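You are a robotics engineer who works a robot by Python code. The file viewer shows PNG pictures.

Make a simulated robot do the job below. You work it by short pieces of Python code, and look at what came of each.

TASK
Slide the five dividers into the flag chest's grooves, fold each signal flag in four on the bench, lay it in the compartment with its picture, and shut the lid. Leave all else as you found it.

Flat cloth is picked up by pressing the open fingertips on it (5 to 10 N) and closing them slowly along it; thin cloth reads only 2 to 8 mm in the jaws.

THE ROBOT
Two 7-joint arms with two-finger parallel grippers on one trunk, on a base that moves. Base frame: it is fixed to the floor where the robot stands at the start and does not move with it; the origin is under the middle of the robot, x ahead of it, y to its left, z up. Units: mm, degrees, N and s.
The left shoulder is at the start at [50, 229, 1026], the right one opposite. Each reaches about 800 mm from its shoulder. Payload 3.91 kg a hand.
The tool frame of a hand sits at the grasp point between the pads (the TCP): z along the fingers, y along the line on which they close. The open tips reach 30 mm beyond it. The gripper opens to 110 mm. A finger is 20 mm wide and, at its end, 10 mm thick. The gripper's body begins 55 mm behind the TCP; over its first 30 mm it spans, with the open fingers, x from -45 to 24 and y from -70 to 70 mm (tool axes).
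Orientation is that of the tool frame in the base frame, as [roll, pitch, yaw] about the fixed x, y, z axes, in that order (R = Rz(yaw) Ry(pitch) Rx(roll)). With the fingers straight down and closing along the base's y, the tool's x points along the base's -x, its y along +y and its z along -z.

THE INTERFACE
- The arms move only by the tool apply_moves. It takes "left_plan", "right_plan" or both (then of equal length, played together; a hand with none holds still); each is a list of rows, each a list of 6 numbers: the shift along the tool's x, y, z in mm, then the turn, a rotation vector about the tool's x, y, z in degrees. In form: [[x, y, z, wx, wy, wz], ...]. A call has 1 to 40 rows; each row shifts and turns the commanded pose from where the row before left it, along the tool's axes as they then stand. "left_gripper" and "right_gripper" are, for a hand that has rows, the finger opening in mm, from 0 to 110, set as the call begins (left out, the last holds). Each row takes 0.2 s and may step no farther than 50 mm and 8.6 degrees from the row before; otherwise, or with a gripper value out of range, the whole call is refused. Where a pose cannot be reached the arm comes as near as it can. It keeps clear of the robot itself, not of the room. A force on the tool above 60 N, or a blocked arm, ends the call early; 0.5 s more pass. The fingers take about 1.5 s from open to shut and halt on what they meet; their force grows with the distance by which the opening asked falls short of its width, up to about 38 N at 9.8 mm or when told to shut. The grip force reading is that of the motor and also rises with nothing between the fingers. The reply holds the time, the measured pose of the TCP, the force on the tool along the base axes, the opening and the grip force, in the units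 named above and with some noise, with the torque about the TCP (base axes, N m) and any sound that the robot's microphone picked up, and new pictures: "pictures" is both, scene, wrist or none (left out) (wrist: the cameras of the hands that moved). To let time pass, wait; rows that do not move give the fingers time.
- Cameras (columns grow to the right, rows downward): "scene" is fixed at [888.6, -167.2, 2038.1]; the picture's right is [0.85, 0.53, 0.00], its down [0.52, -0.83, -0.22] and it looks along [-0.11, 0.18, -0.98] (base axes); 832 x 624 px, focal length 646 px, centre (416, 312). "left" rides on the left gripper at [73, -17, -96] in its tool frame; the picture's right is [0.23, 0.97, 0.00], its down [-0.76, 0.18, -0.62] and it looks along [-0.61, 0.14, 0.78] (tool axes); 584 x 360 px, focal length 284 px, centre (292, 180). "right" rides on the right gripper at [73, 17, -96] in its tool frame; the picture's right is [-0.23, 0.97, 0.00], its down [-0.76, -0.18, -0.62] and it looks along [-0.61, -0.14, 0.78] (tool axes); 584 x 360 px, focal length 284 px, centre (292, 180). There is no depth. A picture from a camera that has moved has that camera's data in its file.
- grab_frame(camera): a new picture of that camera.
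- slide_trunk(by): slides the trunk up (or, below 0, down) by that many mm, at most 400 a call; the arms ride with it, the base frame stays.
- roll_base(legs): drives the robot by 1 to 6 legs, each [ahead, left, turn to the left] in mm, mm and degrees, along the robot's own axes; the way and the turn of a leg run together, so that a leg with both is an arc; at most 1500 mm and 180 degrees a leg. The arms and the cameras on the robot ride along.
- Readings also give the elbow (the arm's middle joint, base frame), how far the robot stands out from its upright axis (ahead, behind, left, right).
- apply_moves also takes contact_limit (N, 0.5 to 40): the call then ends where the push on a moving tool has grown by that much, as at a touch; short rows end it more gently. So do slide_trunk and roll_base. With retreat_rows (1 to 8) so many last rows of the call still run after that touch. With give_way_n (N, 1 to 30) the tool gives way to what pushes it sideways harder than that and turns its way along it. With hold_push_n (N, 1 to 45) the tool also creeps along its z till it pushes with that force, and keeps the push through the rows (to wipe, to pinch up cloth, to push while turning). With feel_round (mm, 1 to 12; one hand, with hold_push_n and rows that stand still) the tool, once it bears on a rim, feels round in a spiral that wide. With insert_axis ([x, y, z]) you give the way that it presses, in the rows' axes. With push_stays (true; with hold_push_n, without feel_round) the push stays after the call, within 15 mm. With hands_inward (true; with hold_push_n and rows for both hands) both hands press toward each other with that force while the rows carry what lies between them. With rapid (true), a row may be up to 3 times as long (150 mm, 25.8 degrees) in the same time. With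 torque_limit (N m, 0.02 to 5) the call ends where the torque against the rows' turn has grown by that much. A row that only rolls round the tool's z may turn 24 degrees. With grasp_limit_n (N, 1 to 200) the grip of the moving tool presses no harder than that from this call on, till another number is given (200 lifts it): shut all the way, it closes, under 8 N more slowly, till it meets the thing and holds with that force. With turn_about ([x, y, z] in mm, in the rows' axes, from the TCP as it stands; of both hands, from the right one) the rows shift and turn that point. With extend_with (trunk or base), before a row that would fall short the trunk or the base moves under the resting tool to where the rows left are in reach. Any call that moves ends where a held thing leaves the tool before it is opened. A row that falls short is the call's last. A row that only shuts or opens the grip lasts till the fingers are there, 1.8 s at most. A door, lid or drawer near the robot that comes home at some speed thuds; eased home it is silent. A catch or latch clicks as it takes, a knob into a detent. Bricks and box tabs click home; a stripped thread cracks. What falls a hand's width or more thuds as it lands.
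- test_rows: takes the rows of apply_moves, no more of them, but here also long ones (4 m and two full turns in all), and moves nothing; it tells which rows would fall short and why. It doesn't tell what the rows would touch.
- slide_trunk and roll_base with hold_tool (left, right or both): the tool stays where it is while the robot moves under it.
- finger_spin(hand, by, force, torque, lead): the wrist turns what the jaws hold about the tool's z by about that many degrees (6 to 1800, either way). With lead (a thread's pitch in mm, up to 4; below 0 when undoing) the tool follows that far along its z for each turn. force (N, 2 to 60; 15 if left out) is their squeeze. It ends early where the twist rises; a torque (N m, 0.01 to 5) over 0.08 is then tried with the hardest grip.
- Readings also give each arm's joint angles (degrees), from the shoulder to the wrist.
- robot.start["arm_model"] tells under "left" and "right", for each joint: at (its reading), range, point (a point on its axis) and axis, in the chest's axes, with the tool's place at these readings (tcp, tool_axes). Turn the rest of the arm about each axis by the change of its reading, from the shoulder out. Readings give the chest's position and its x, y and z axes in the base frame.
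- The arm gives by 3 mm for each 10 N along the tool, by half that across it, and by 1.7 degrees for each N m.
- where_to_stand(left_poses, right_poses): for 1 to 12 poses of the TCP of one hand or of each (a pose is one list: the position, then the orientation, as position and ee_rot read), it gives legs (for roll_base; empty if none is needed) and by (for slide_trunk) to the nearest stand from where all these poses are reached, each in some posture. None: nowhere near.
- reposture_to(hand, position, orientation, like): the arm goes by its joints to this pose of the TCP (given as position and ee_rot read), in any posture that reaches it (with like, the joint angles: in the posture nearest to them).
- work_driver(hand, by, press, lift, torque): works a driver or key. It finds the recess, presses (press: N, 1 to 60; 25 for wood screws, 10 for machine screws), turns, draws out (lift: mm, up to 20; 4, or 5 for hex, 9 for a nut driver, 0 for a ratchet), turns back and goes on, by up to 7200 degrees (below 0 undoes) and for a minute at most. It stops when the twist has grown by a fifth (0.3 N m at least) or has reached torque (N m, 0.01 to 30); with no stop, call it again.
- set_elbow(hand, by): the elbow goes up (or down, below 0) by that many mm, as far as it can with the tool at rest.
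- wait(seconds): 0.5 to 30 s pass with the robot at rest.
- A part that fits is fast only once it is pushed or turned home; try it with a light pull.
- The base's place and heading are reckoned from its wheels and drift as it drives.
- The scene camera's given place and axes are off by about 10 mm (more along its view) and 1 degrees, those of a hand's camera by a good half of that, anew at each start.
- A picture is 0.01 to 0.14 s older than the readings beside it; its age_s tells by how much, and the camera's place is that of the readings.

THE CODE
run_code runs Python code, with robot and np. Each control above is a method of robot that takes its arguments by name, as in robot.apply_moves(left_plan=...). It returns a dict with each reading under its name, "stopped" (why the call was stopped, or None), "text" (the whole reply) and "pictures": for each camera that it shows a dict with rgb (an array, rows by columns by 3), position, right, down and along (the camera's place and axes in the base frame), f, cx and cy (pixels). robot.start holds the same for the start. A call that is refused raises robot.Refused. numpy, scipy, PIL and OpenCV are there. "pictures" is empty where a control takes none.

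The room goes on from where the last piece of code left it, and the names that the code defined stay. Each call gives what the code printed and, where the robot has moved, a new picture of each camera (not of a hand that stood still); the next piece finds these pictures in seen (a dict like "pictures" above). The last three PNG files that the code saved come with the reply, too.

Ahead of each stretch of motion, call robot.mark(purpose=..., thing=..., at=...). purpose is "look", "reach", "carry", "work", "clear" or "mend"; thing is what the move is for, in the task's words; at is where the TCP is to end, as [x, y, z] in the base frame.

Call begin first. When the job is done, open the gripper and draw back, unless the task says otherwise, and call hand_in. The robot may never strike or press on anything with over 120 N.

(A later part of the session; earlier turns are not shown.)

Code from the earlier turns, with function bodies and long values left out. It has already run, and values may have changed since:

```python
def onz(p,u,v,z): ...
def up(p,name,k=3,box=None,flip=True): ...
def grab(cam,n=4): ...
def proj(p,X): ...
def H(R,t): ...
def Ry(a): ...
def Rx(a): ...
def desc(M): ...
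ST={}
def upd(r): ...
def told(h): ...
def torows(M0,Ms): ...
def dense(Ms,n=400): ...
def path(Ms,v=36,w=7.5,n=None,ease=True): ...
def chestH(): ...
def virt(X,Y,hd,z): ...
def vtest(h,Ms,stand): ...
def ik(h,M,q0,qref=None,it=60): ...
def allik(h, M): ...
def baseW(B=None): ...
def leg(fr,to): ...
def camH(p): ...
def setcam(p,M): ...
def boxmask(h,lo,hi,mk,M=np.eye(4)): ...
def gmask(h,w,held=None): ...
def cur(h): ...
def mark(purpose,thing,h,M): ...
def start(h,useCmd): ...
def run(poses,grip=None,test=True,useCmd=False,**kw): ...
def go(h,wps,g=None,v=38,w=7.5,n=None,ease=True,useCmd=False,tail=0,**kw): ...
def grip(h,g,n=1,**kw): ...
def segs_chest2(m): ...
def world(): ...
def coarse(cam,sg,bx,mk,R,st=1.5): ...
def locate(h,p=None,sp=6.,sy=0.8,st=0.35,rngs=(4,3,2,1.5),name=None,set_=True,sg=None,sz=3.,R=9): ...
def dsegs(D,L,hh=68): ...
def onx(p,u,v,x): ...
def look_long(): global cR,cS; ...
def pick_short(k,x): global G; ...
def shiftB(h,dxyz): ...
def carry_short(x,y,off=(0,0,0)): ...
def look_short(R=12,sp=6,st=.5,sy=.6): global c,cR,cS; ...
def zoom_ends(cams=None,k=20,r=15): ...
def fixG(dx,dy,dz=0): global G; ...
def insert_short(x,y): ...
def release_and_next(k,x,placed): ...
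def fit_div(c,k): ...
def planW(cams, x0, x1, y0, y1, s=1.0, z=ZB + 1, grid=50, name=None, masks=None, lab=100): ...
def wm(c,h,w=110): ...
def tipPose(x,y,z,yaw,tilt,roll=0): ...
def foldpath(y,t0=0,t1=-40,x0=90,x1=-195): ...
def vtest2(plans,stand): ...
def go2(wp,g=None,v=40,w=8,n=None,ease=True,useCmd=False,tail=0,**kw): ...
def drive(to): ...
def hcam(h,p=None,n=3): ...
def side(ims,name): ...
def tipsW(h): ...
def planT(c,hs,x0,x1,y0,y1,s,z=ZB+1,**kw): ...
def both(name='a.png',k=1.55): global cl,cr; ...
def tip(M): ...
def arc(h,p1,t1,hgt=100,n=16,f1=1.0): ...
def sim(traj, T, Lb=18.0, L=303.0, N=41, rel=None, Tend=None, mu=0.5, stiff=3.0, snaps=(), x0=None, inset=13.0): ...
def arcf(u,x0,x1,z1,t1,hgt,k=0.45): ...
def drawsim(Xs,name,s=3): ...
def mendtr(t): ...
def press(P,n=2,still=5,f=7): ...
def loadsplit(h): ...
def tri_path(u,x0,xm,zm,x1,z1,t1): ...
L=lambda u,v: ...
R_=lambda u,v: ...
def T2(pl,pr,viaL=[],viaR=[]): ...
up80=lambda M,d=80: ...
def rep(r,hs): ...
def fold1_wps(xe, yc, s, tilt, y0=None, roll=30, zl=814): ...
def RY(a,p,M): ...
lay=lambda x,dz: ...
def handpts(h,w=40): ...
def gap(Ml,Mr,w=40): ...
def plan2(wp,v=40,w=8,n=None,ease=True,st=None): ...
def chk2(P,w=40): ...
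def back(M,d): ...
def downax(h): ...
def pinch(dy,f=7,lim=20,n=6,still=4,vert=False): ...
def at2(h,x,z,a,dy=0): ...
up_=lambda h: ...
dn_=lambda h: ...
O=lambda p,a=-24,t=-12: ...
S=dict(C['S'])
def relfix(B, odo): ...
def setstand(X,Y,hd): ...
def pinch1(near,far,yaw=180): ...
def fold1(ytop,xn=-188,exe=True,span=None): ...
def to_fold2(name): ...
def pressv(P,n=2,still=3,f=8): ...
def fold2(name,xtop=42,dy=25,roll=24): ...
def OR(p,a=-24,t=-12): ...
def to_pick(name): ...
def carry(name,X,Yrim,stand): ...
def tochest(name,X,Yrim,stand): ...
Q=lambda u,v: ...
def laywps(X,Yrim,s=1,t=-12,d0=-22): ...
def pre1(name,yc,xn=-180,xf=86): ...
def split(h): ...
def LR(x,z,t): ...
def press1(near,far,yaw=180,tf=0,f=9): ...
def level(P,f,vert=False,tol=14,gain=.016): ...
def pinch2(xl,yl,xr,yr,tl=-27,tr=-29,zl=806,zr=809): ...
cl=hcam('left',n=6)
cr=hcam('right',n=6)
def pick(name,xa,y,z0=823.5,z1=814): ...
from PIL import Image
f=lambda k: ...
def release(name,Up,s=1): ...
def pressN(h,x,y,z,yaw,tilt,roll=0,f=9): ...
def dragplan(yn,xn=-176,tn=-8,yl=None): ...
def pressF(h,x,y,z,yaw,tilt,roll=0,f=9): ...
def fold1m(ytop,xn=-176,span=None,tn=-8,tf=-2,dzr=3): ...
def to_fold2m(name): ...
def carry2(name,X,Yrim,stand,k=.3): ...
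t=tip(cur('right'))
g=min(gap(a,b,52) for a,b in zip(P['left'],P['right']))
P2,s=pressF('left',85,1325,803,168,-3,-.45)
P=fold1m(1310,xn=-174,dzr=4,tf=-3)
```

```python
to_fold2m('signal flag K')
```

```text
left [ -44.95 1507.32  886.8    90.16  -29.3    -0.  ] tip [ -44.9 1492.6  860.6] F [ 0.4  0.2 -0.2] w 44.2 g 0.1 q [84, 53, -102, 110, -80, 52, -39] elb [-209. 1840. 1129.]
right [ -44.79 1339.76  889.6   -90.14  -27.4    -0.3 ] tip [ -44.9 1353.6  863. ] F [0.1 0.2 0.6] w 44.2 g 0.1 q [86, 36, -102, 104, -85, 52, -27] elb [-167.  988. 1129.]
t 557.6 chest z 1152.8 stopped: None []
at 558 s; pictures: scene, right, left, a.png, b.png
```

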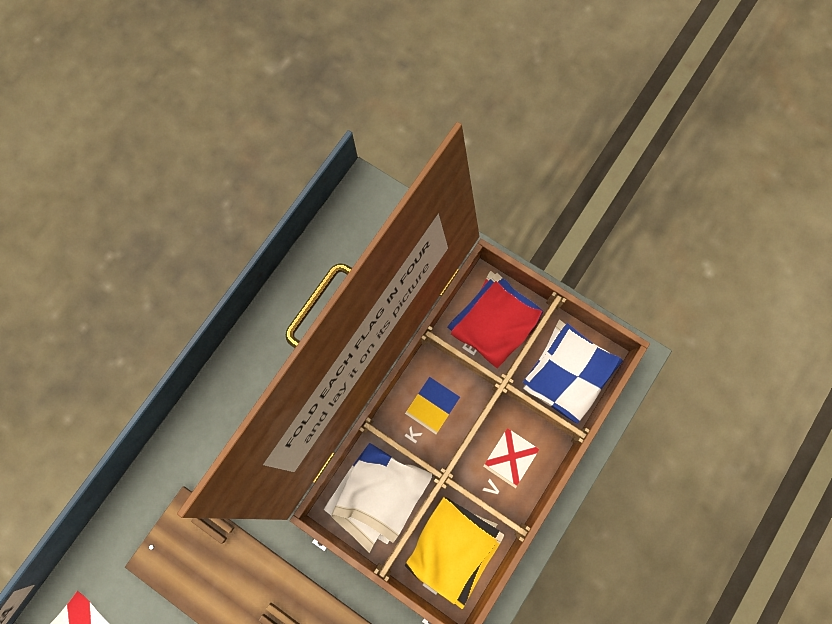

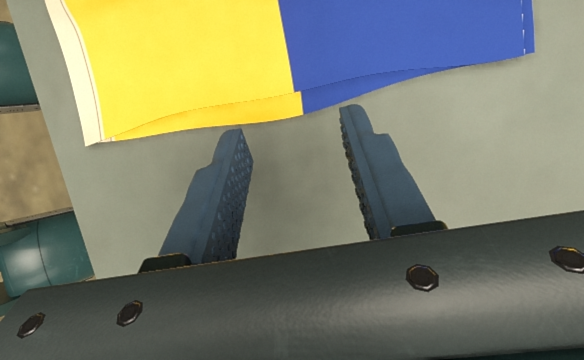

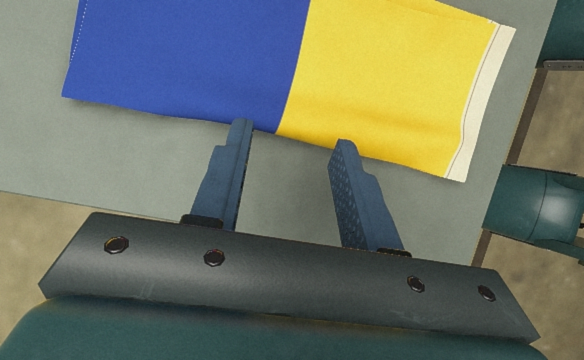

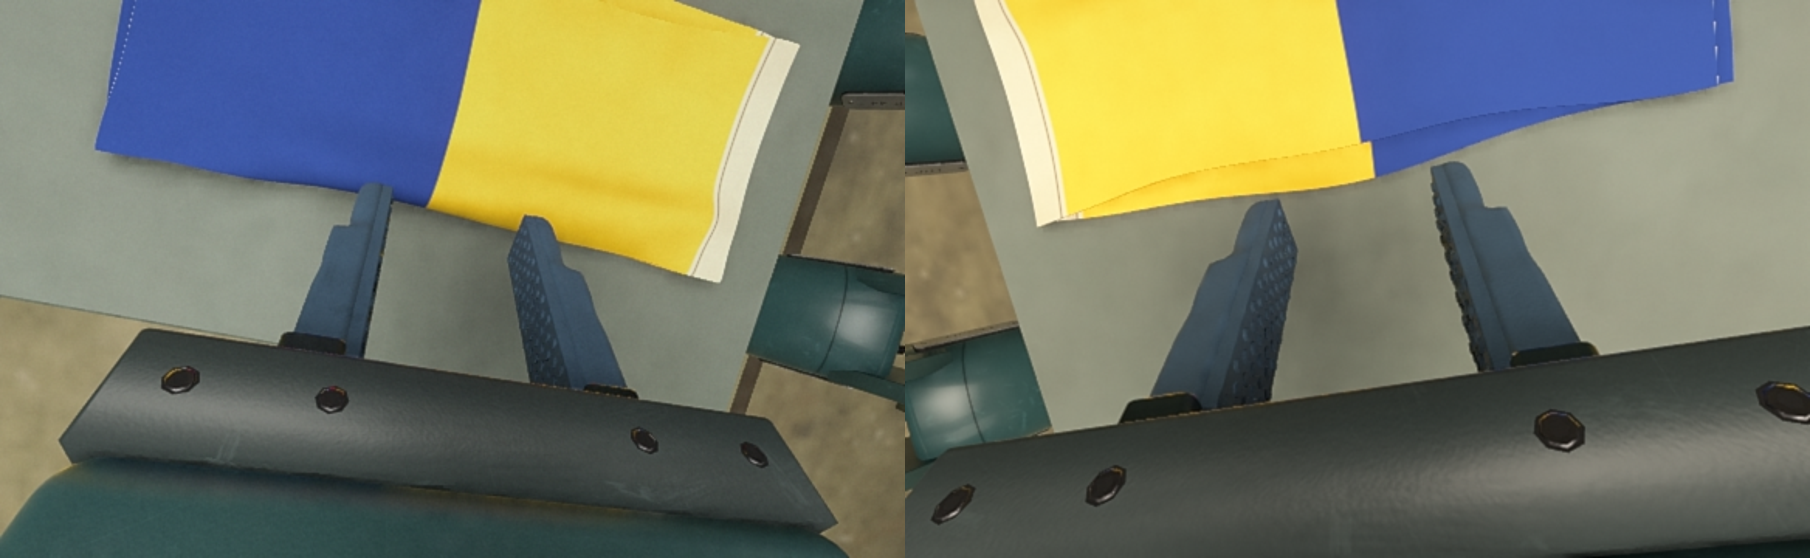

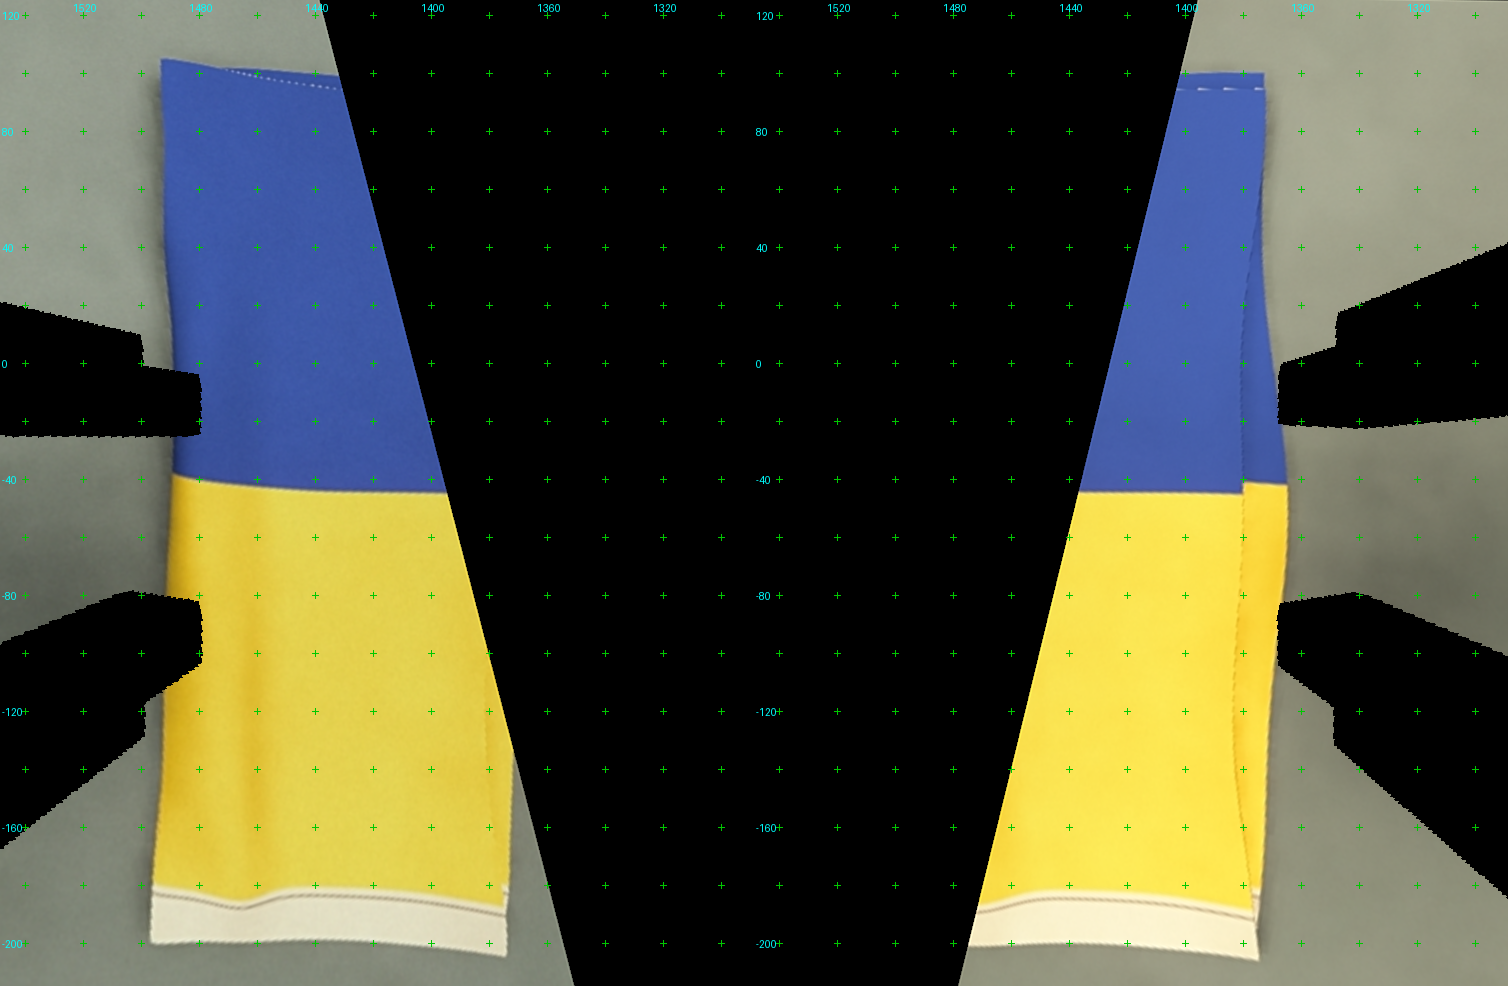

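```python
def pinch2(xl,yl,xr,yr,tl=-29,tr=-27,zl=807,zr=809,rl=.3,rr=0):
    P={'left':tipPose(xl,yl,zl,90,tl,rl),'right':tipPose(xr,yr,zr,270,tr,rr)}
    g=gap(P['left'],P['right'],44);print('gap',g);assert g>15
    go2({h:[H(np.eye(3),[0,s*3,24])@P[h],H(np.eye(3),[0,0,6])@P[h]] for h,s in (('left',1),('right',-1))},v=26)
    pressv(P,f=9)
    s=level(P,9,vert=True)
    if max(abs(v) for v in s.values())<19: pinch({'left':0,'right':0},f=9,n=1,still=3,vert=True)
    both('a.png')
    y=(yl+yr)/2
    side([planW([c],-214,126,y-130,y+130,2.9,z=802,grid=20,lab=40) for c in (cl,cr)],'b.png')
pinch2(-47.5,1479,-51.5,1383.5,rr=-.15)
```

```text
gap 21.254839795693023
left [ -47.42 1493.82  838.9    89.86  -28.9     0.3 ] tip [ -47.6 1479.3  812.6] F [ 0.3  0.2 -0.2] w 44.2 g 0.0 q [79, 49, -104, 106, -85, 47, -38] elb [-197. 1825. 1107.]
right [ -50.82 1369.45  841.9   -90.04  -27.     -0.  ] tip [ -50.8 1383.1  815.2] F [0.1 0.3 0.3] w 44.2 g 0.0 q [81, 30, -105, 101, -91, 47, -22] elb [-153. 1016. 1104.]
t 558.9 chest z 1152.8 stopped: None []
left [ -47.38 1493.62  832.4    89.86  -29.1     0.2 ] tip [ -47.5 1479.   806.2] F [0.1 0.  9.9] w 44.2 g 0.3 q [78, 48, -104, 105, -85, 46, -39] elb [-197. 1823. 1102.]
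right [ -51.27 1369.67  835.3   -90.04  -27.2     0.1 ] tip [ -51.2 1383.4  808.6] F [-1.7 -1.  10.7] w 44.2 g 0.0 q [80, 29, -105, 100, -92, 47, -23] elb [-154. 1017. 1099.]
t 560.0 chest z 1152.8 stopped: None []
split {'left': 20.0, 'right': 1.3}
left [ -47.19 1493.66  832.4    89.96  -29.3     0.6 ] tip [ -47.5 1479.   806.2] F [-0.9 -0.1  9.5] w 44.2 g 0.0 q [78, 48, -104, 105, -84, 46, -40] elb [-197. 1823. 1102.]
right [ -51.31 1369.86  835.3   -90.04  -27.2     0.2 ] tip [ -51.2 1383.6  808.6] F [-0.2 -2.  10. ] w 44.2 g 0.0 q [80, 29, -105, 100, -92, 47, -23] elb [-154. 1017. 1099.]
t 560.8 chest z 1152.9 stopped: None []
split {'left': -1.1, 'right': -7.7}
left [ -45.09 1493.39  832.5    89.96  -29.4     0.4 ] tip [ -45.3 1478.7  806.4] F [ 1.7 -0.4 10.3] w 3.7 g 20.8 q [78, 48, -103, 105, -84, 46, -40] elb [-197. 1823. 1102.]
right [ -50.06 1370.23  835.2   -90.24  -27.1     0.  ] tip [ -50.  1383.9  808.5] F [0.7 0.4 8.8] w 4.4 g 21.9 q [80, 29, -105, 100, -92, 47, -23] elb [-154. 1018. 1099.]
t 564.1 chest z 1152.9 stopped: None []
at 564 s; pictures: scene, right, left, a.png, b.png
```

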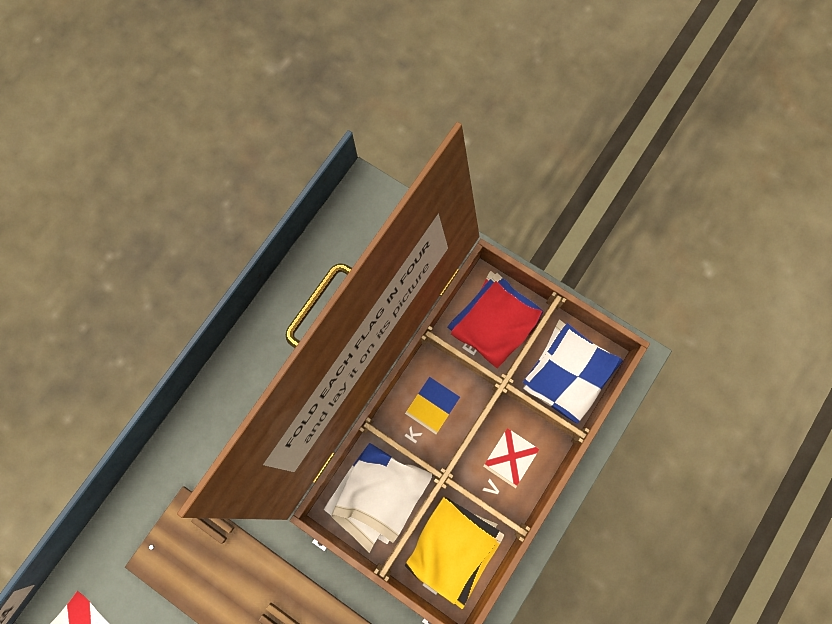

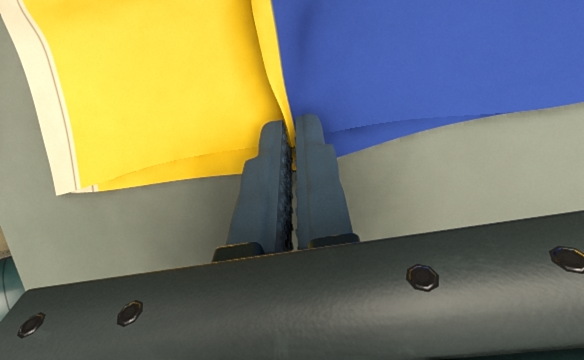

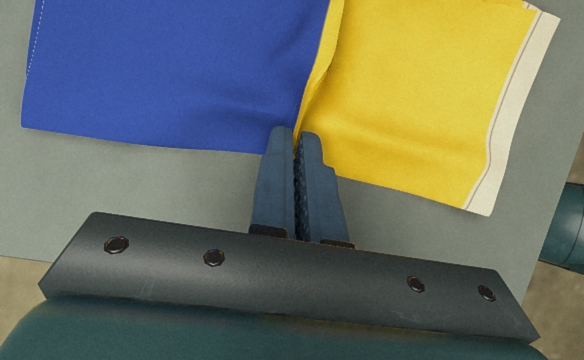

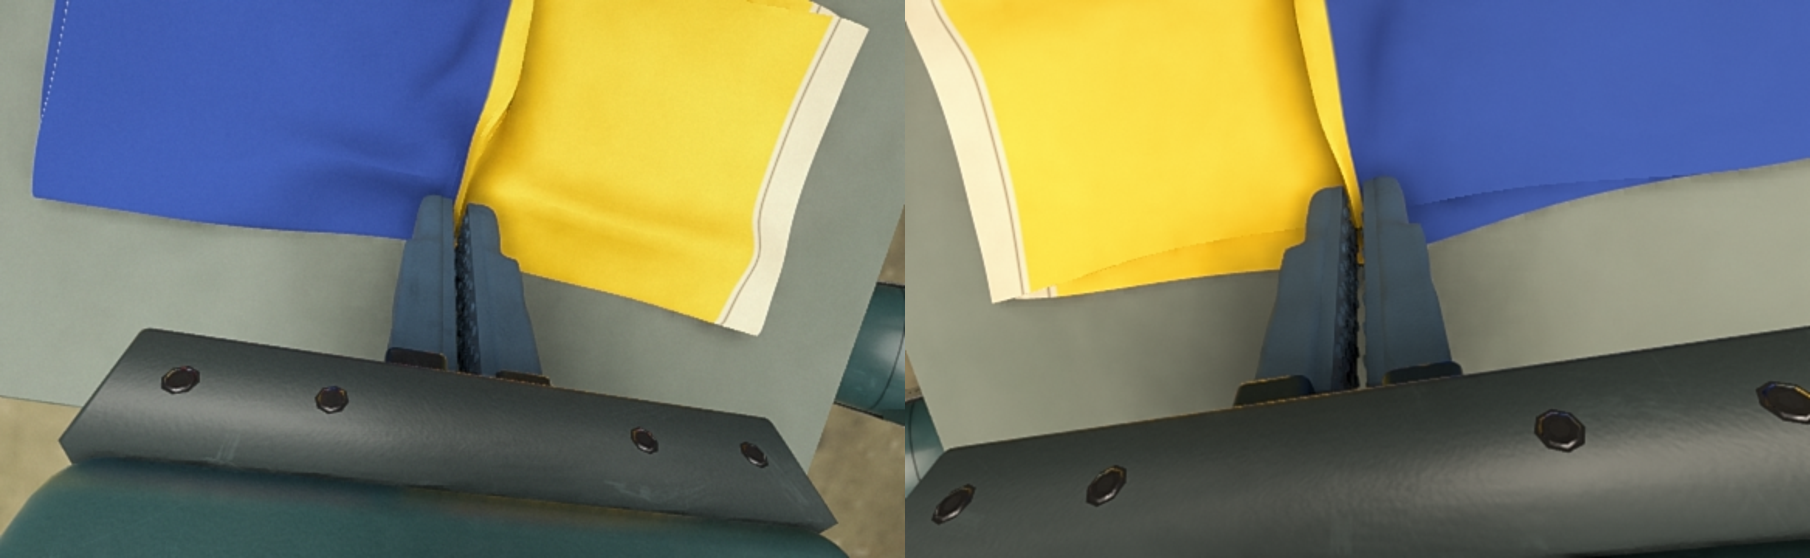

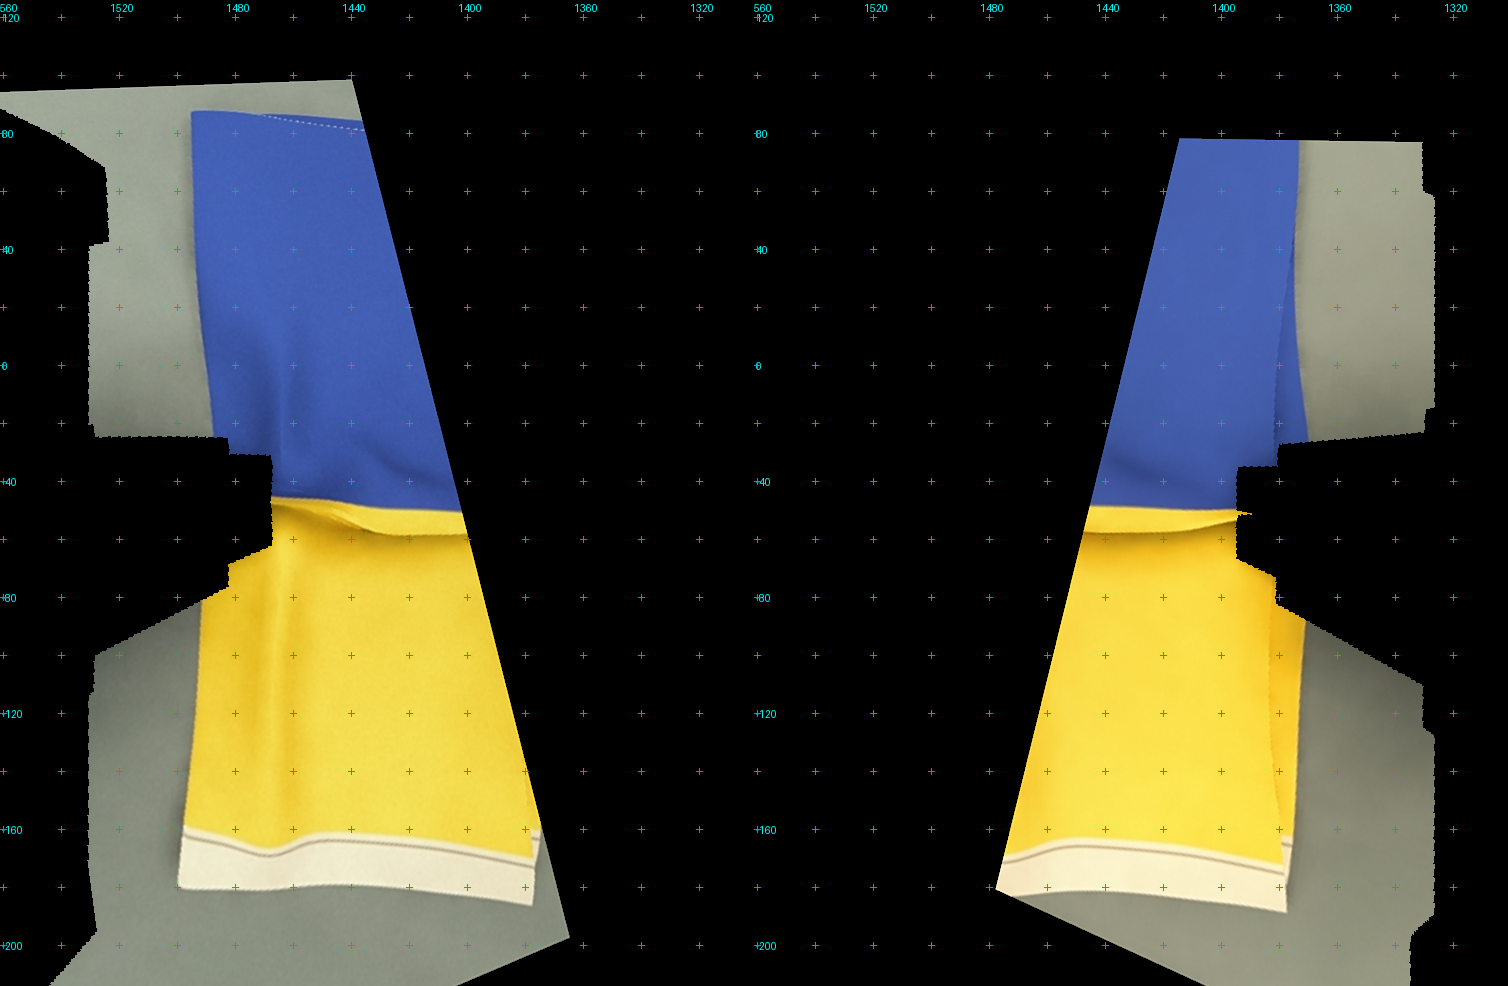

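```python
def fold2(name,xtop=42,dy=25,roll=24):
    M0={h:cur(h) for h in ('left','right')};T0={h:tip(M0[h]) for h in M0}
    def at2(h,x,z,a,d):
        M=M0[h].copy();M[:3,3]-=T0[h]
        return H(Ry(a),[x,T0[h][1]+d+(1.5 if h=='left' else -1.5),z+(T0[h][2]-807)])@M
    x0=T0['left'][0];f=lambda k:x0+k*(xtop-x0)
    U={h:[at2(h,f(.1),850,0,.15*dy),at2(h,f(.55),920,-3,.6*dy),at2(h,xtop,956,-6,dy)] for h in M0}
    D={h:[at2(h,xtop-64,930,-10,dy),at2(h,xtop-136,872,-.72*roll,dy),at2(h,xtop-195,816,-roll,dy)] for h in M0}
    A=plan2(U,v=27);B=plan2(D,v=27,st={h:U[h][-1] for h in U})
    P={h:A[h]+[A[h][-1]]+B[h] for h in A}
    mark('work',name,'left',P['left'][-1])
    run(P);both('a.png')
    y=(tip(cur('left'))[1]+tip(cur('right'))[1])/2
    side([planW([c],-200,80,y-115,y+115,3,z=806,grid=20,lab=40) for c in (cl,cr)],'b.png')
fold2('signal flag K',xtop=66,dy=-35)
```

```text
left [-141.46 1460.37  835.7    77.06  -26.4   -26.2 ] tip [-131.2 1445.7  811.6] F [ 1.3 -2.3  2.3] w 3.4 g 20.3 q [69, 53, -108, 135, -152, 48, 6] elb [-225. 1841. 1073.]
right [-141.38 1334.08  839.1   -78.34  -24.7    26.3 ] tip [-130.6 1347.8  814.7] F [-0.5  3.   2.6] w 4.1 g 20.9 q [71, 43, -109, 132, -151, 54, 11] elb [-204.  956. 1069.]
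t 568.8 chest z 1152.4 stopped: None []
at 569 s; pictures: scene, right, left, a.png, b.png
```

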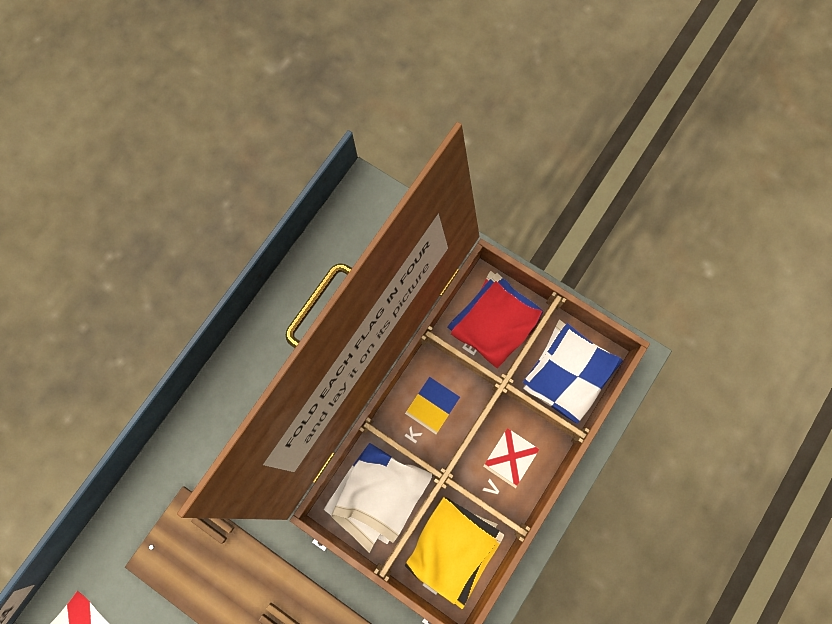

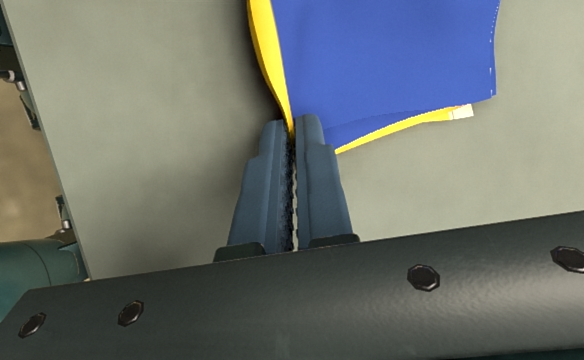

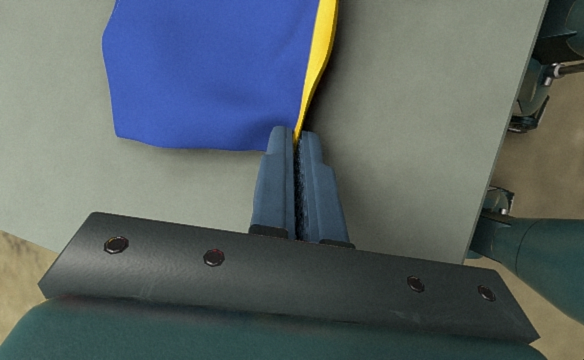

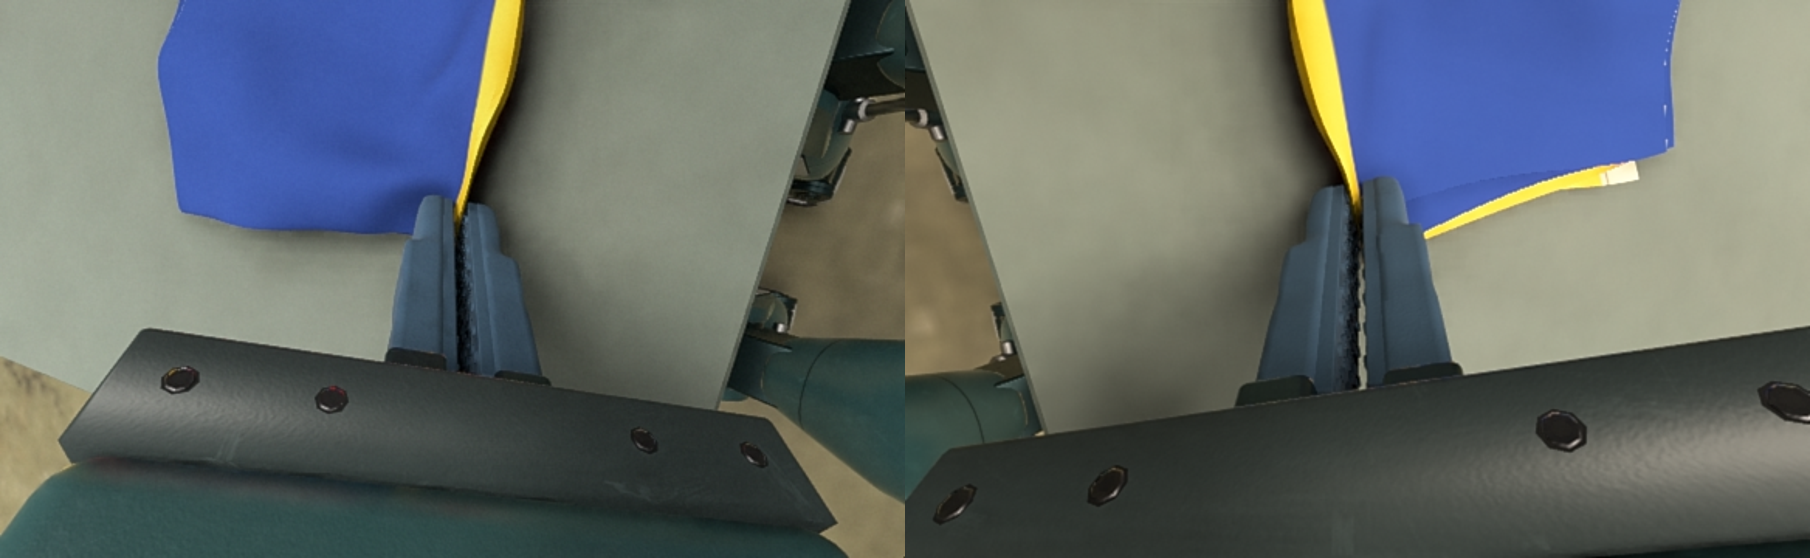

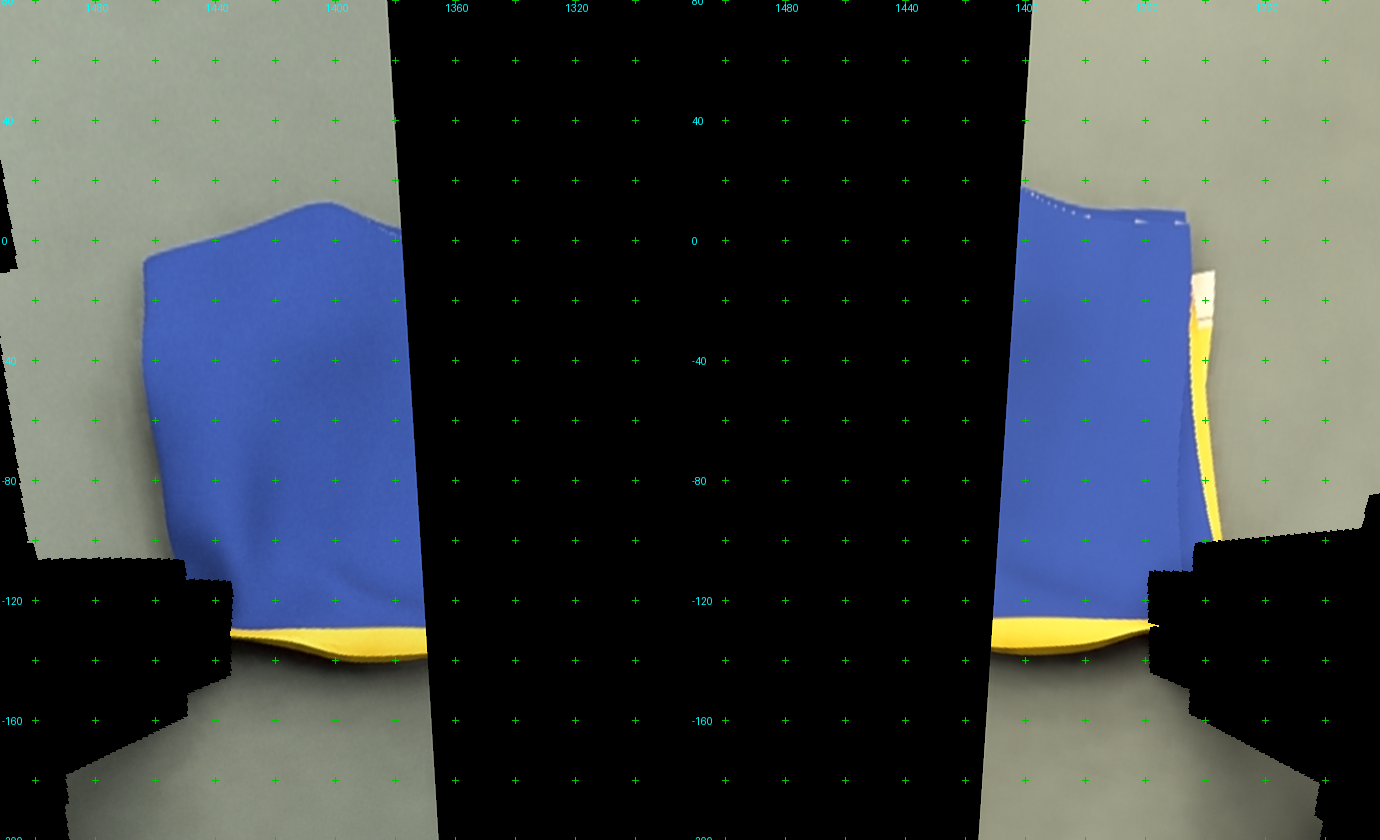

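```python
to_pick('signal flag K')
```

```text
left [-151.77 1469.55  865.2    77.06  -26.4   -26.2 ] tip [-141.5 1454.9  841.1] F [ 0.8  0.3 -0.4] w 35.4 g 0.0 q [72, 56, -107, 140, -148, 50, 5] elb [-236. 1854. 1089.]
right [-152.21 1324.35  868.3   -78.24  -24.2    26.5 ] tip [-141.4 1337.9  843.8] F [ 0.4 -0.1  0.3] w 36.0 g 0.1 q [76, 45, -108, 138, -148, 56, 12] elb [-207.  945. 1089.]
t 570.0 chest z 1152.4 stopped: None []
right [-154.51 1392.23  893.2   -85.54  -10.9    22.5 ] tip [-143.5 1398.3  866. ] F [ 0.2 -0.4  0.6] w 59.8 g 0.1 q [81, 19, -102, 130, -131, 81, 23] elb [-132. 1069. 1103.]
left [-115.82 1632.62  979.8   170.16  -11.6    32.3 ] tip [-113.5 1616.   955. ] F [ 0.5 -0.1 -0.2] w 40.5 g 0.1 q [90, 87, -93, 126, -67, 63, 20] elb [-371. 1917. 1151.]
t 572.9 chest z 1152.4 stopped: None []
at 573 s; pictures: scene, right, left, a.png, b.png
```

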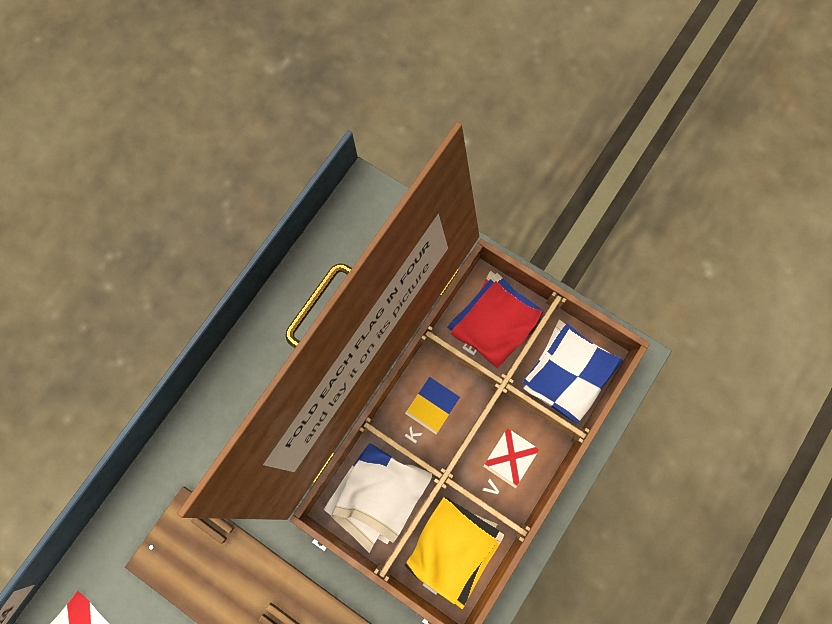

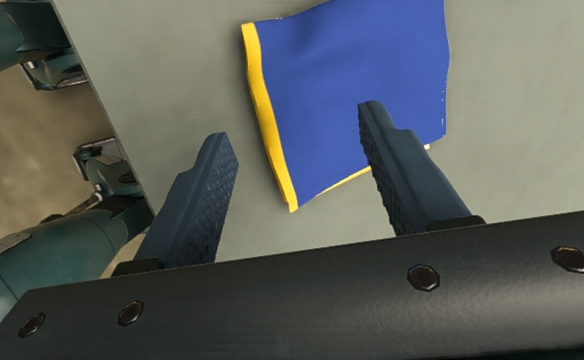

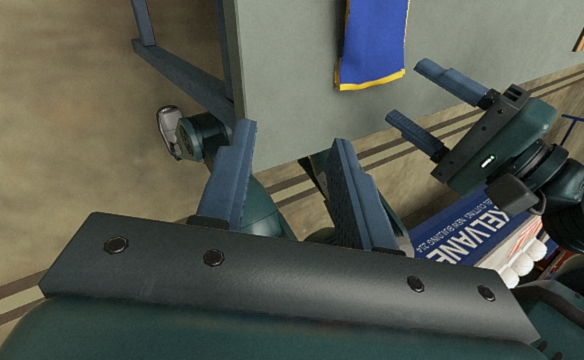

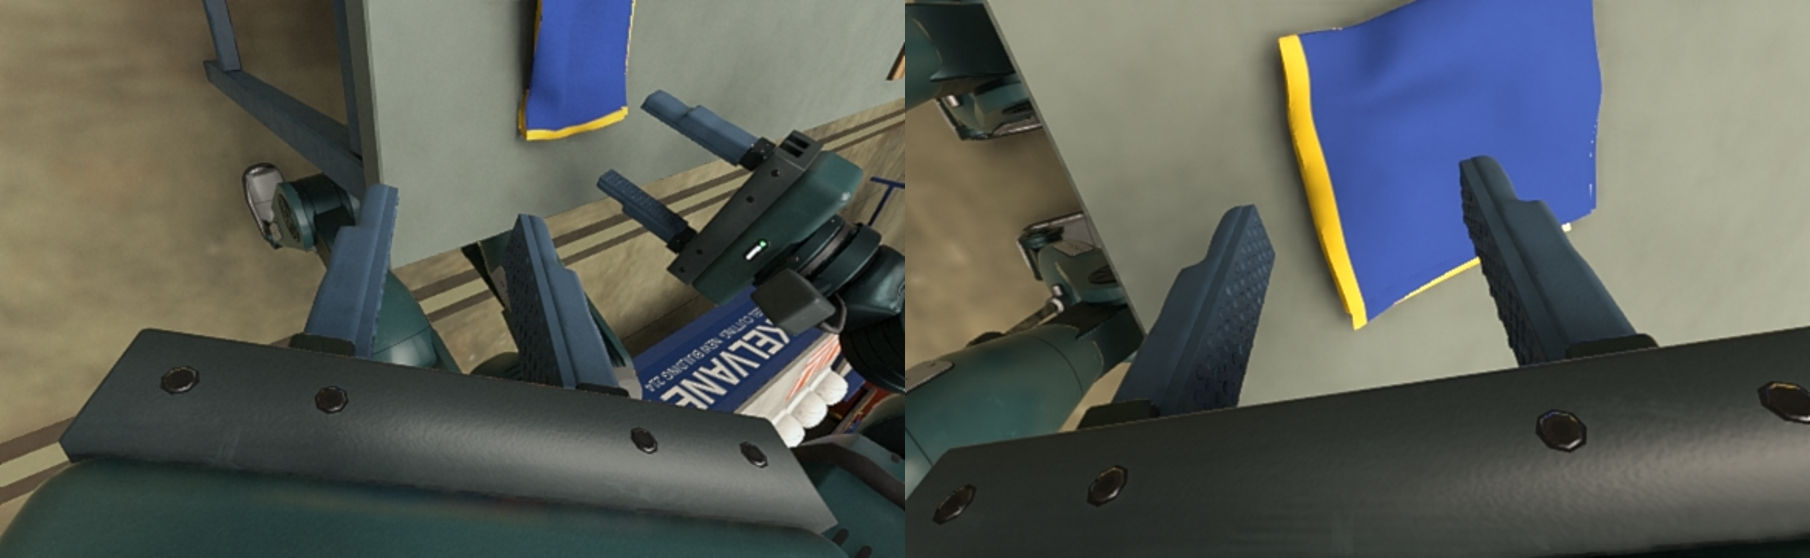

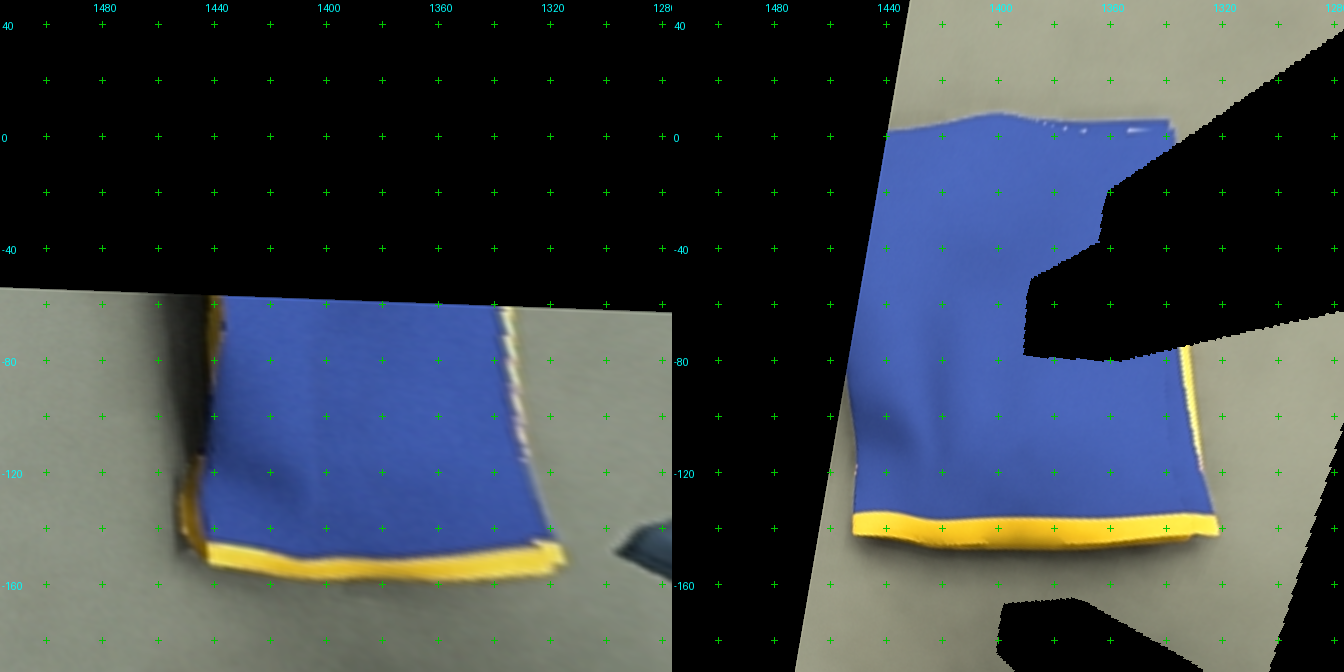

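```python
pick('signal flag K',-149,1390)
if ST['right_gripper_width']>=3:
    t=tip(cur('right'))
    Up=tipPose(t[0]+4,t[1]-28,972,250,-12,3)
    mark('carry','signal flag K','right',Up)
    go('right',[OR([t[0]+6,t[1]-5,875],-17),Up],v=34,w=8.3)
    both('a.png')
    c=hcam('left',n=6)
    im=Image.fromarray(c['rgb']).crop((300,0,584,200)).resize((1420,1000),Image.LANCZOS)
    a=np.array(im).astype(float)/255;Image.fromarray(np.uint8(a**.7*255)).save('b.png')
```

```text
right [-142.48 1383.1   850.5   -84.84  -10.9    24.5 ] tip [-130.6 1389.4  823.7] F [ 0.1 -0.2  0.4] w 59.8 g 0.1 q [77, 21, -108, 127, -140, 77, 22] elb [-140. 1060. 1080.]
t 574.2 chest z 1152.4 stopped: None []
right [-126.41 1383.93  841.8   -85.24  -10.9    24.5 ] tip [-114.4 1390.1  815. ] F [ 0.4 -0.   2.3] w 3.1 g 25.0 q [77, 21, -108, 123, -140, 75, 20] elb [-142. 1058. 1078.]
t 576.8 chest z 1152.4 stopped: None []
right [-114.93 1356.5  1001.   -109.74  -12.2     2.9 ] tip [-111.4 1361.9  971.7] F [-0.1 -0.4  0.4] w 3.1 g 19.4 q [92, 28, -86, 121, -92, 83, 22] elb [-147. 1022. 1166.]
t 578.7 chest z 1152.3 stopped: None []
at 580 s; pictures: scene, right, a.png, b.png
```

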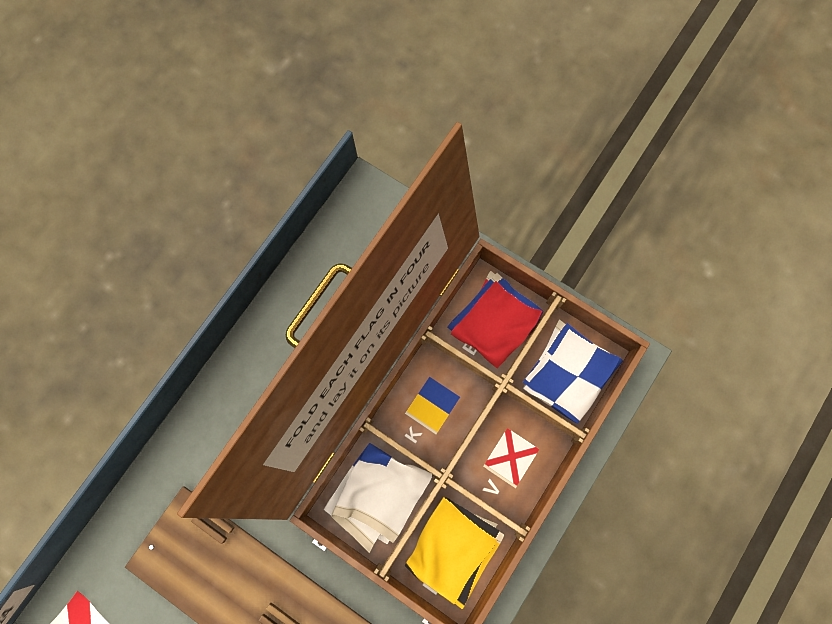

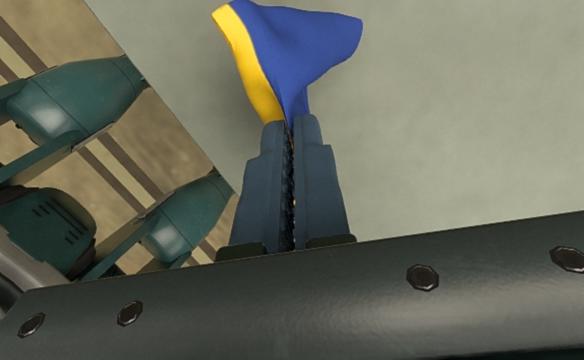

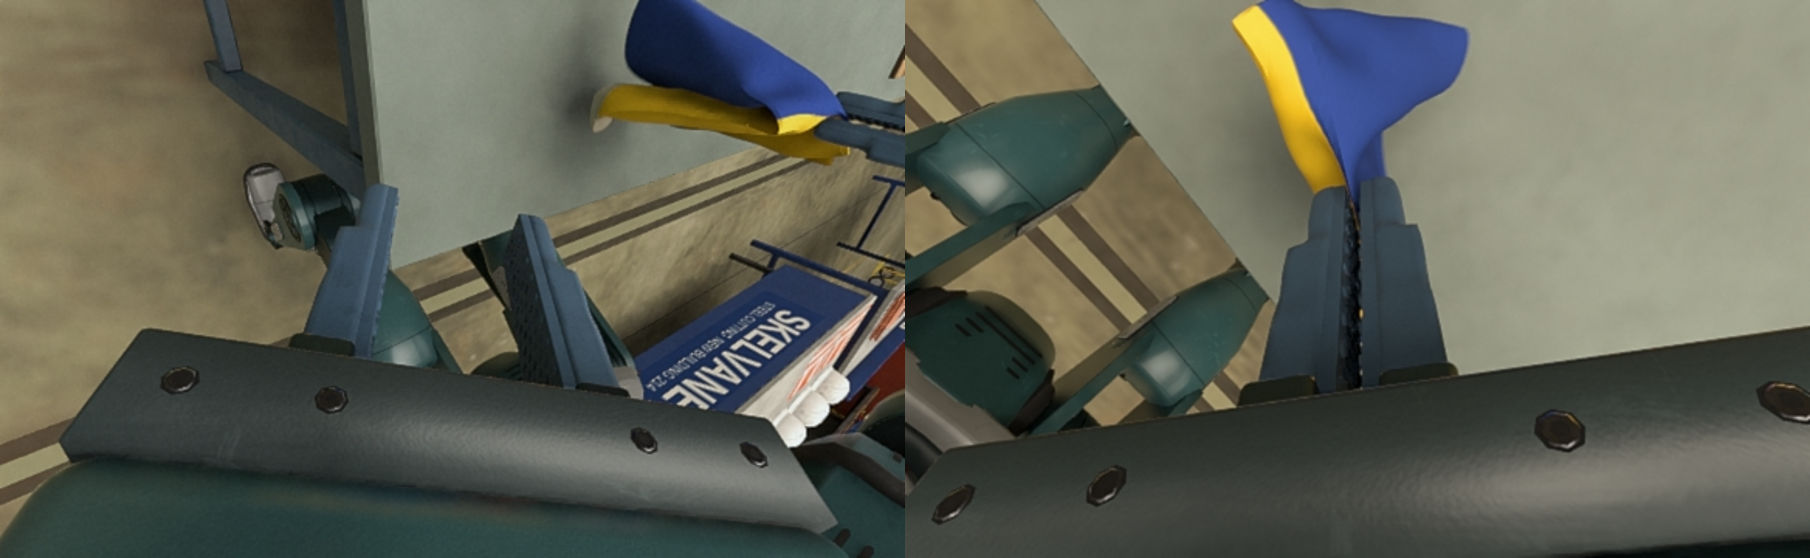

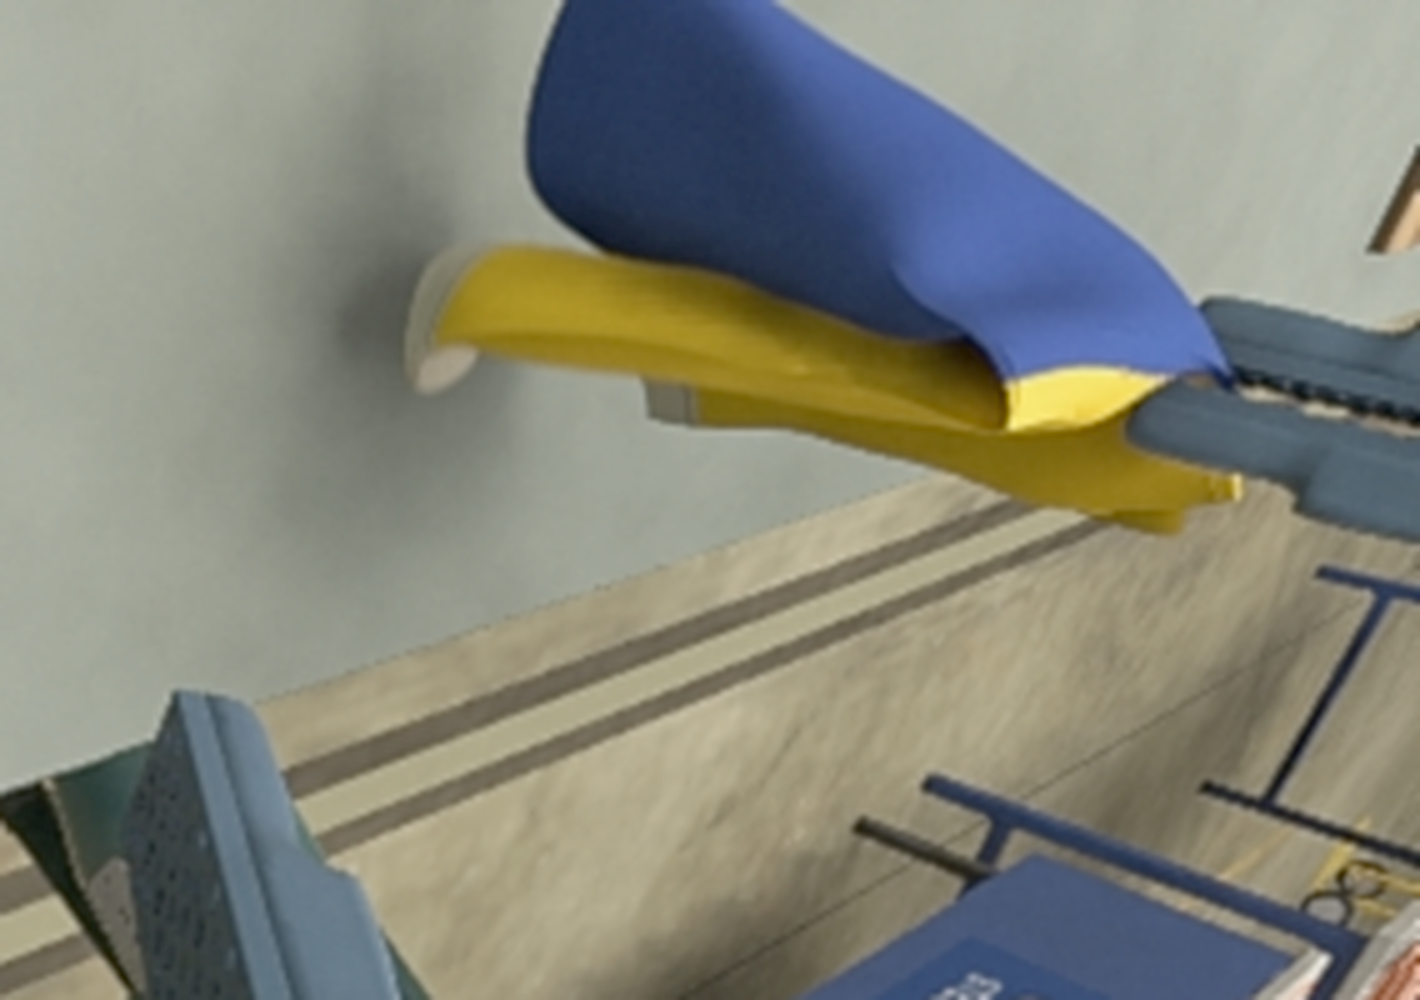

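```python
carry2('signal flag K',58,-117,(-465,215))
tochest('signal flag K',58,-131,(-468,226,0))
locate('right',R=30,name='b.png');print(baseW())
S['rgb']=grab('scene',3)['rgb']
uv=proj(S,tip(cur('right')));up(S,'a.png',k=7,box=(int(uv[0])-80,int(uv[1])-80,int(uv[0])+80,int(uv[1])+80),flip=False);print(uv)
```

```text
right [  36.92 1013.49 1066.3   178.76  -11.9     0.2 ] tip [  43.1 1013.2 1036.9] F [0.1 0.  0.6] w 2.7 g 19.0 q [99, 61, -84, 90, -92, 94, 29] elb [-266.  892. 1178.]
t 582.4 chest z 1149.1 stopped: None []
leg [   16.4 -1161.5     1.3] -> [-460.22  193.39    0.66] stopped None []
[  59.79 -161.81 1065.5  -179.54  -11.9     0.2 ] 2.7
locate right: n=218 med=0.38 in=0.58 delta [-21.18   9.08  -3.33  -0.03   0.18   1.29] sd [0.69 0.72 0.44 0.12 0.15 0.06] pose [  38.61 -152.73 1062.17 -178.24  -11.72    0.23]
[-492.6   190.08    1.95]
[510.6  329.05]
at 594 s; pictures: scene, right, left, b.png, a.png
```

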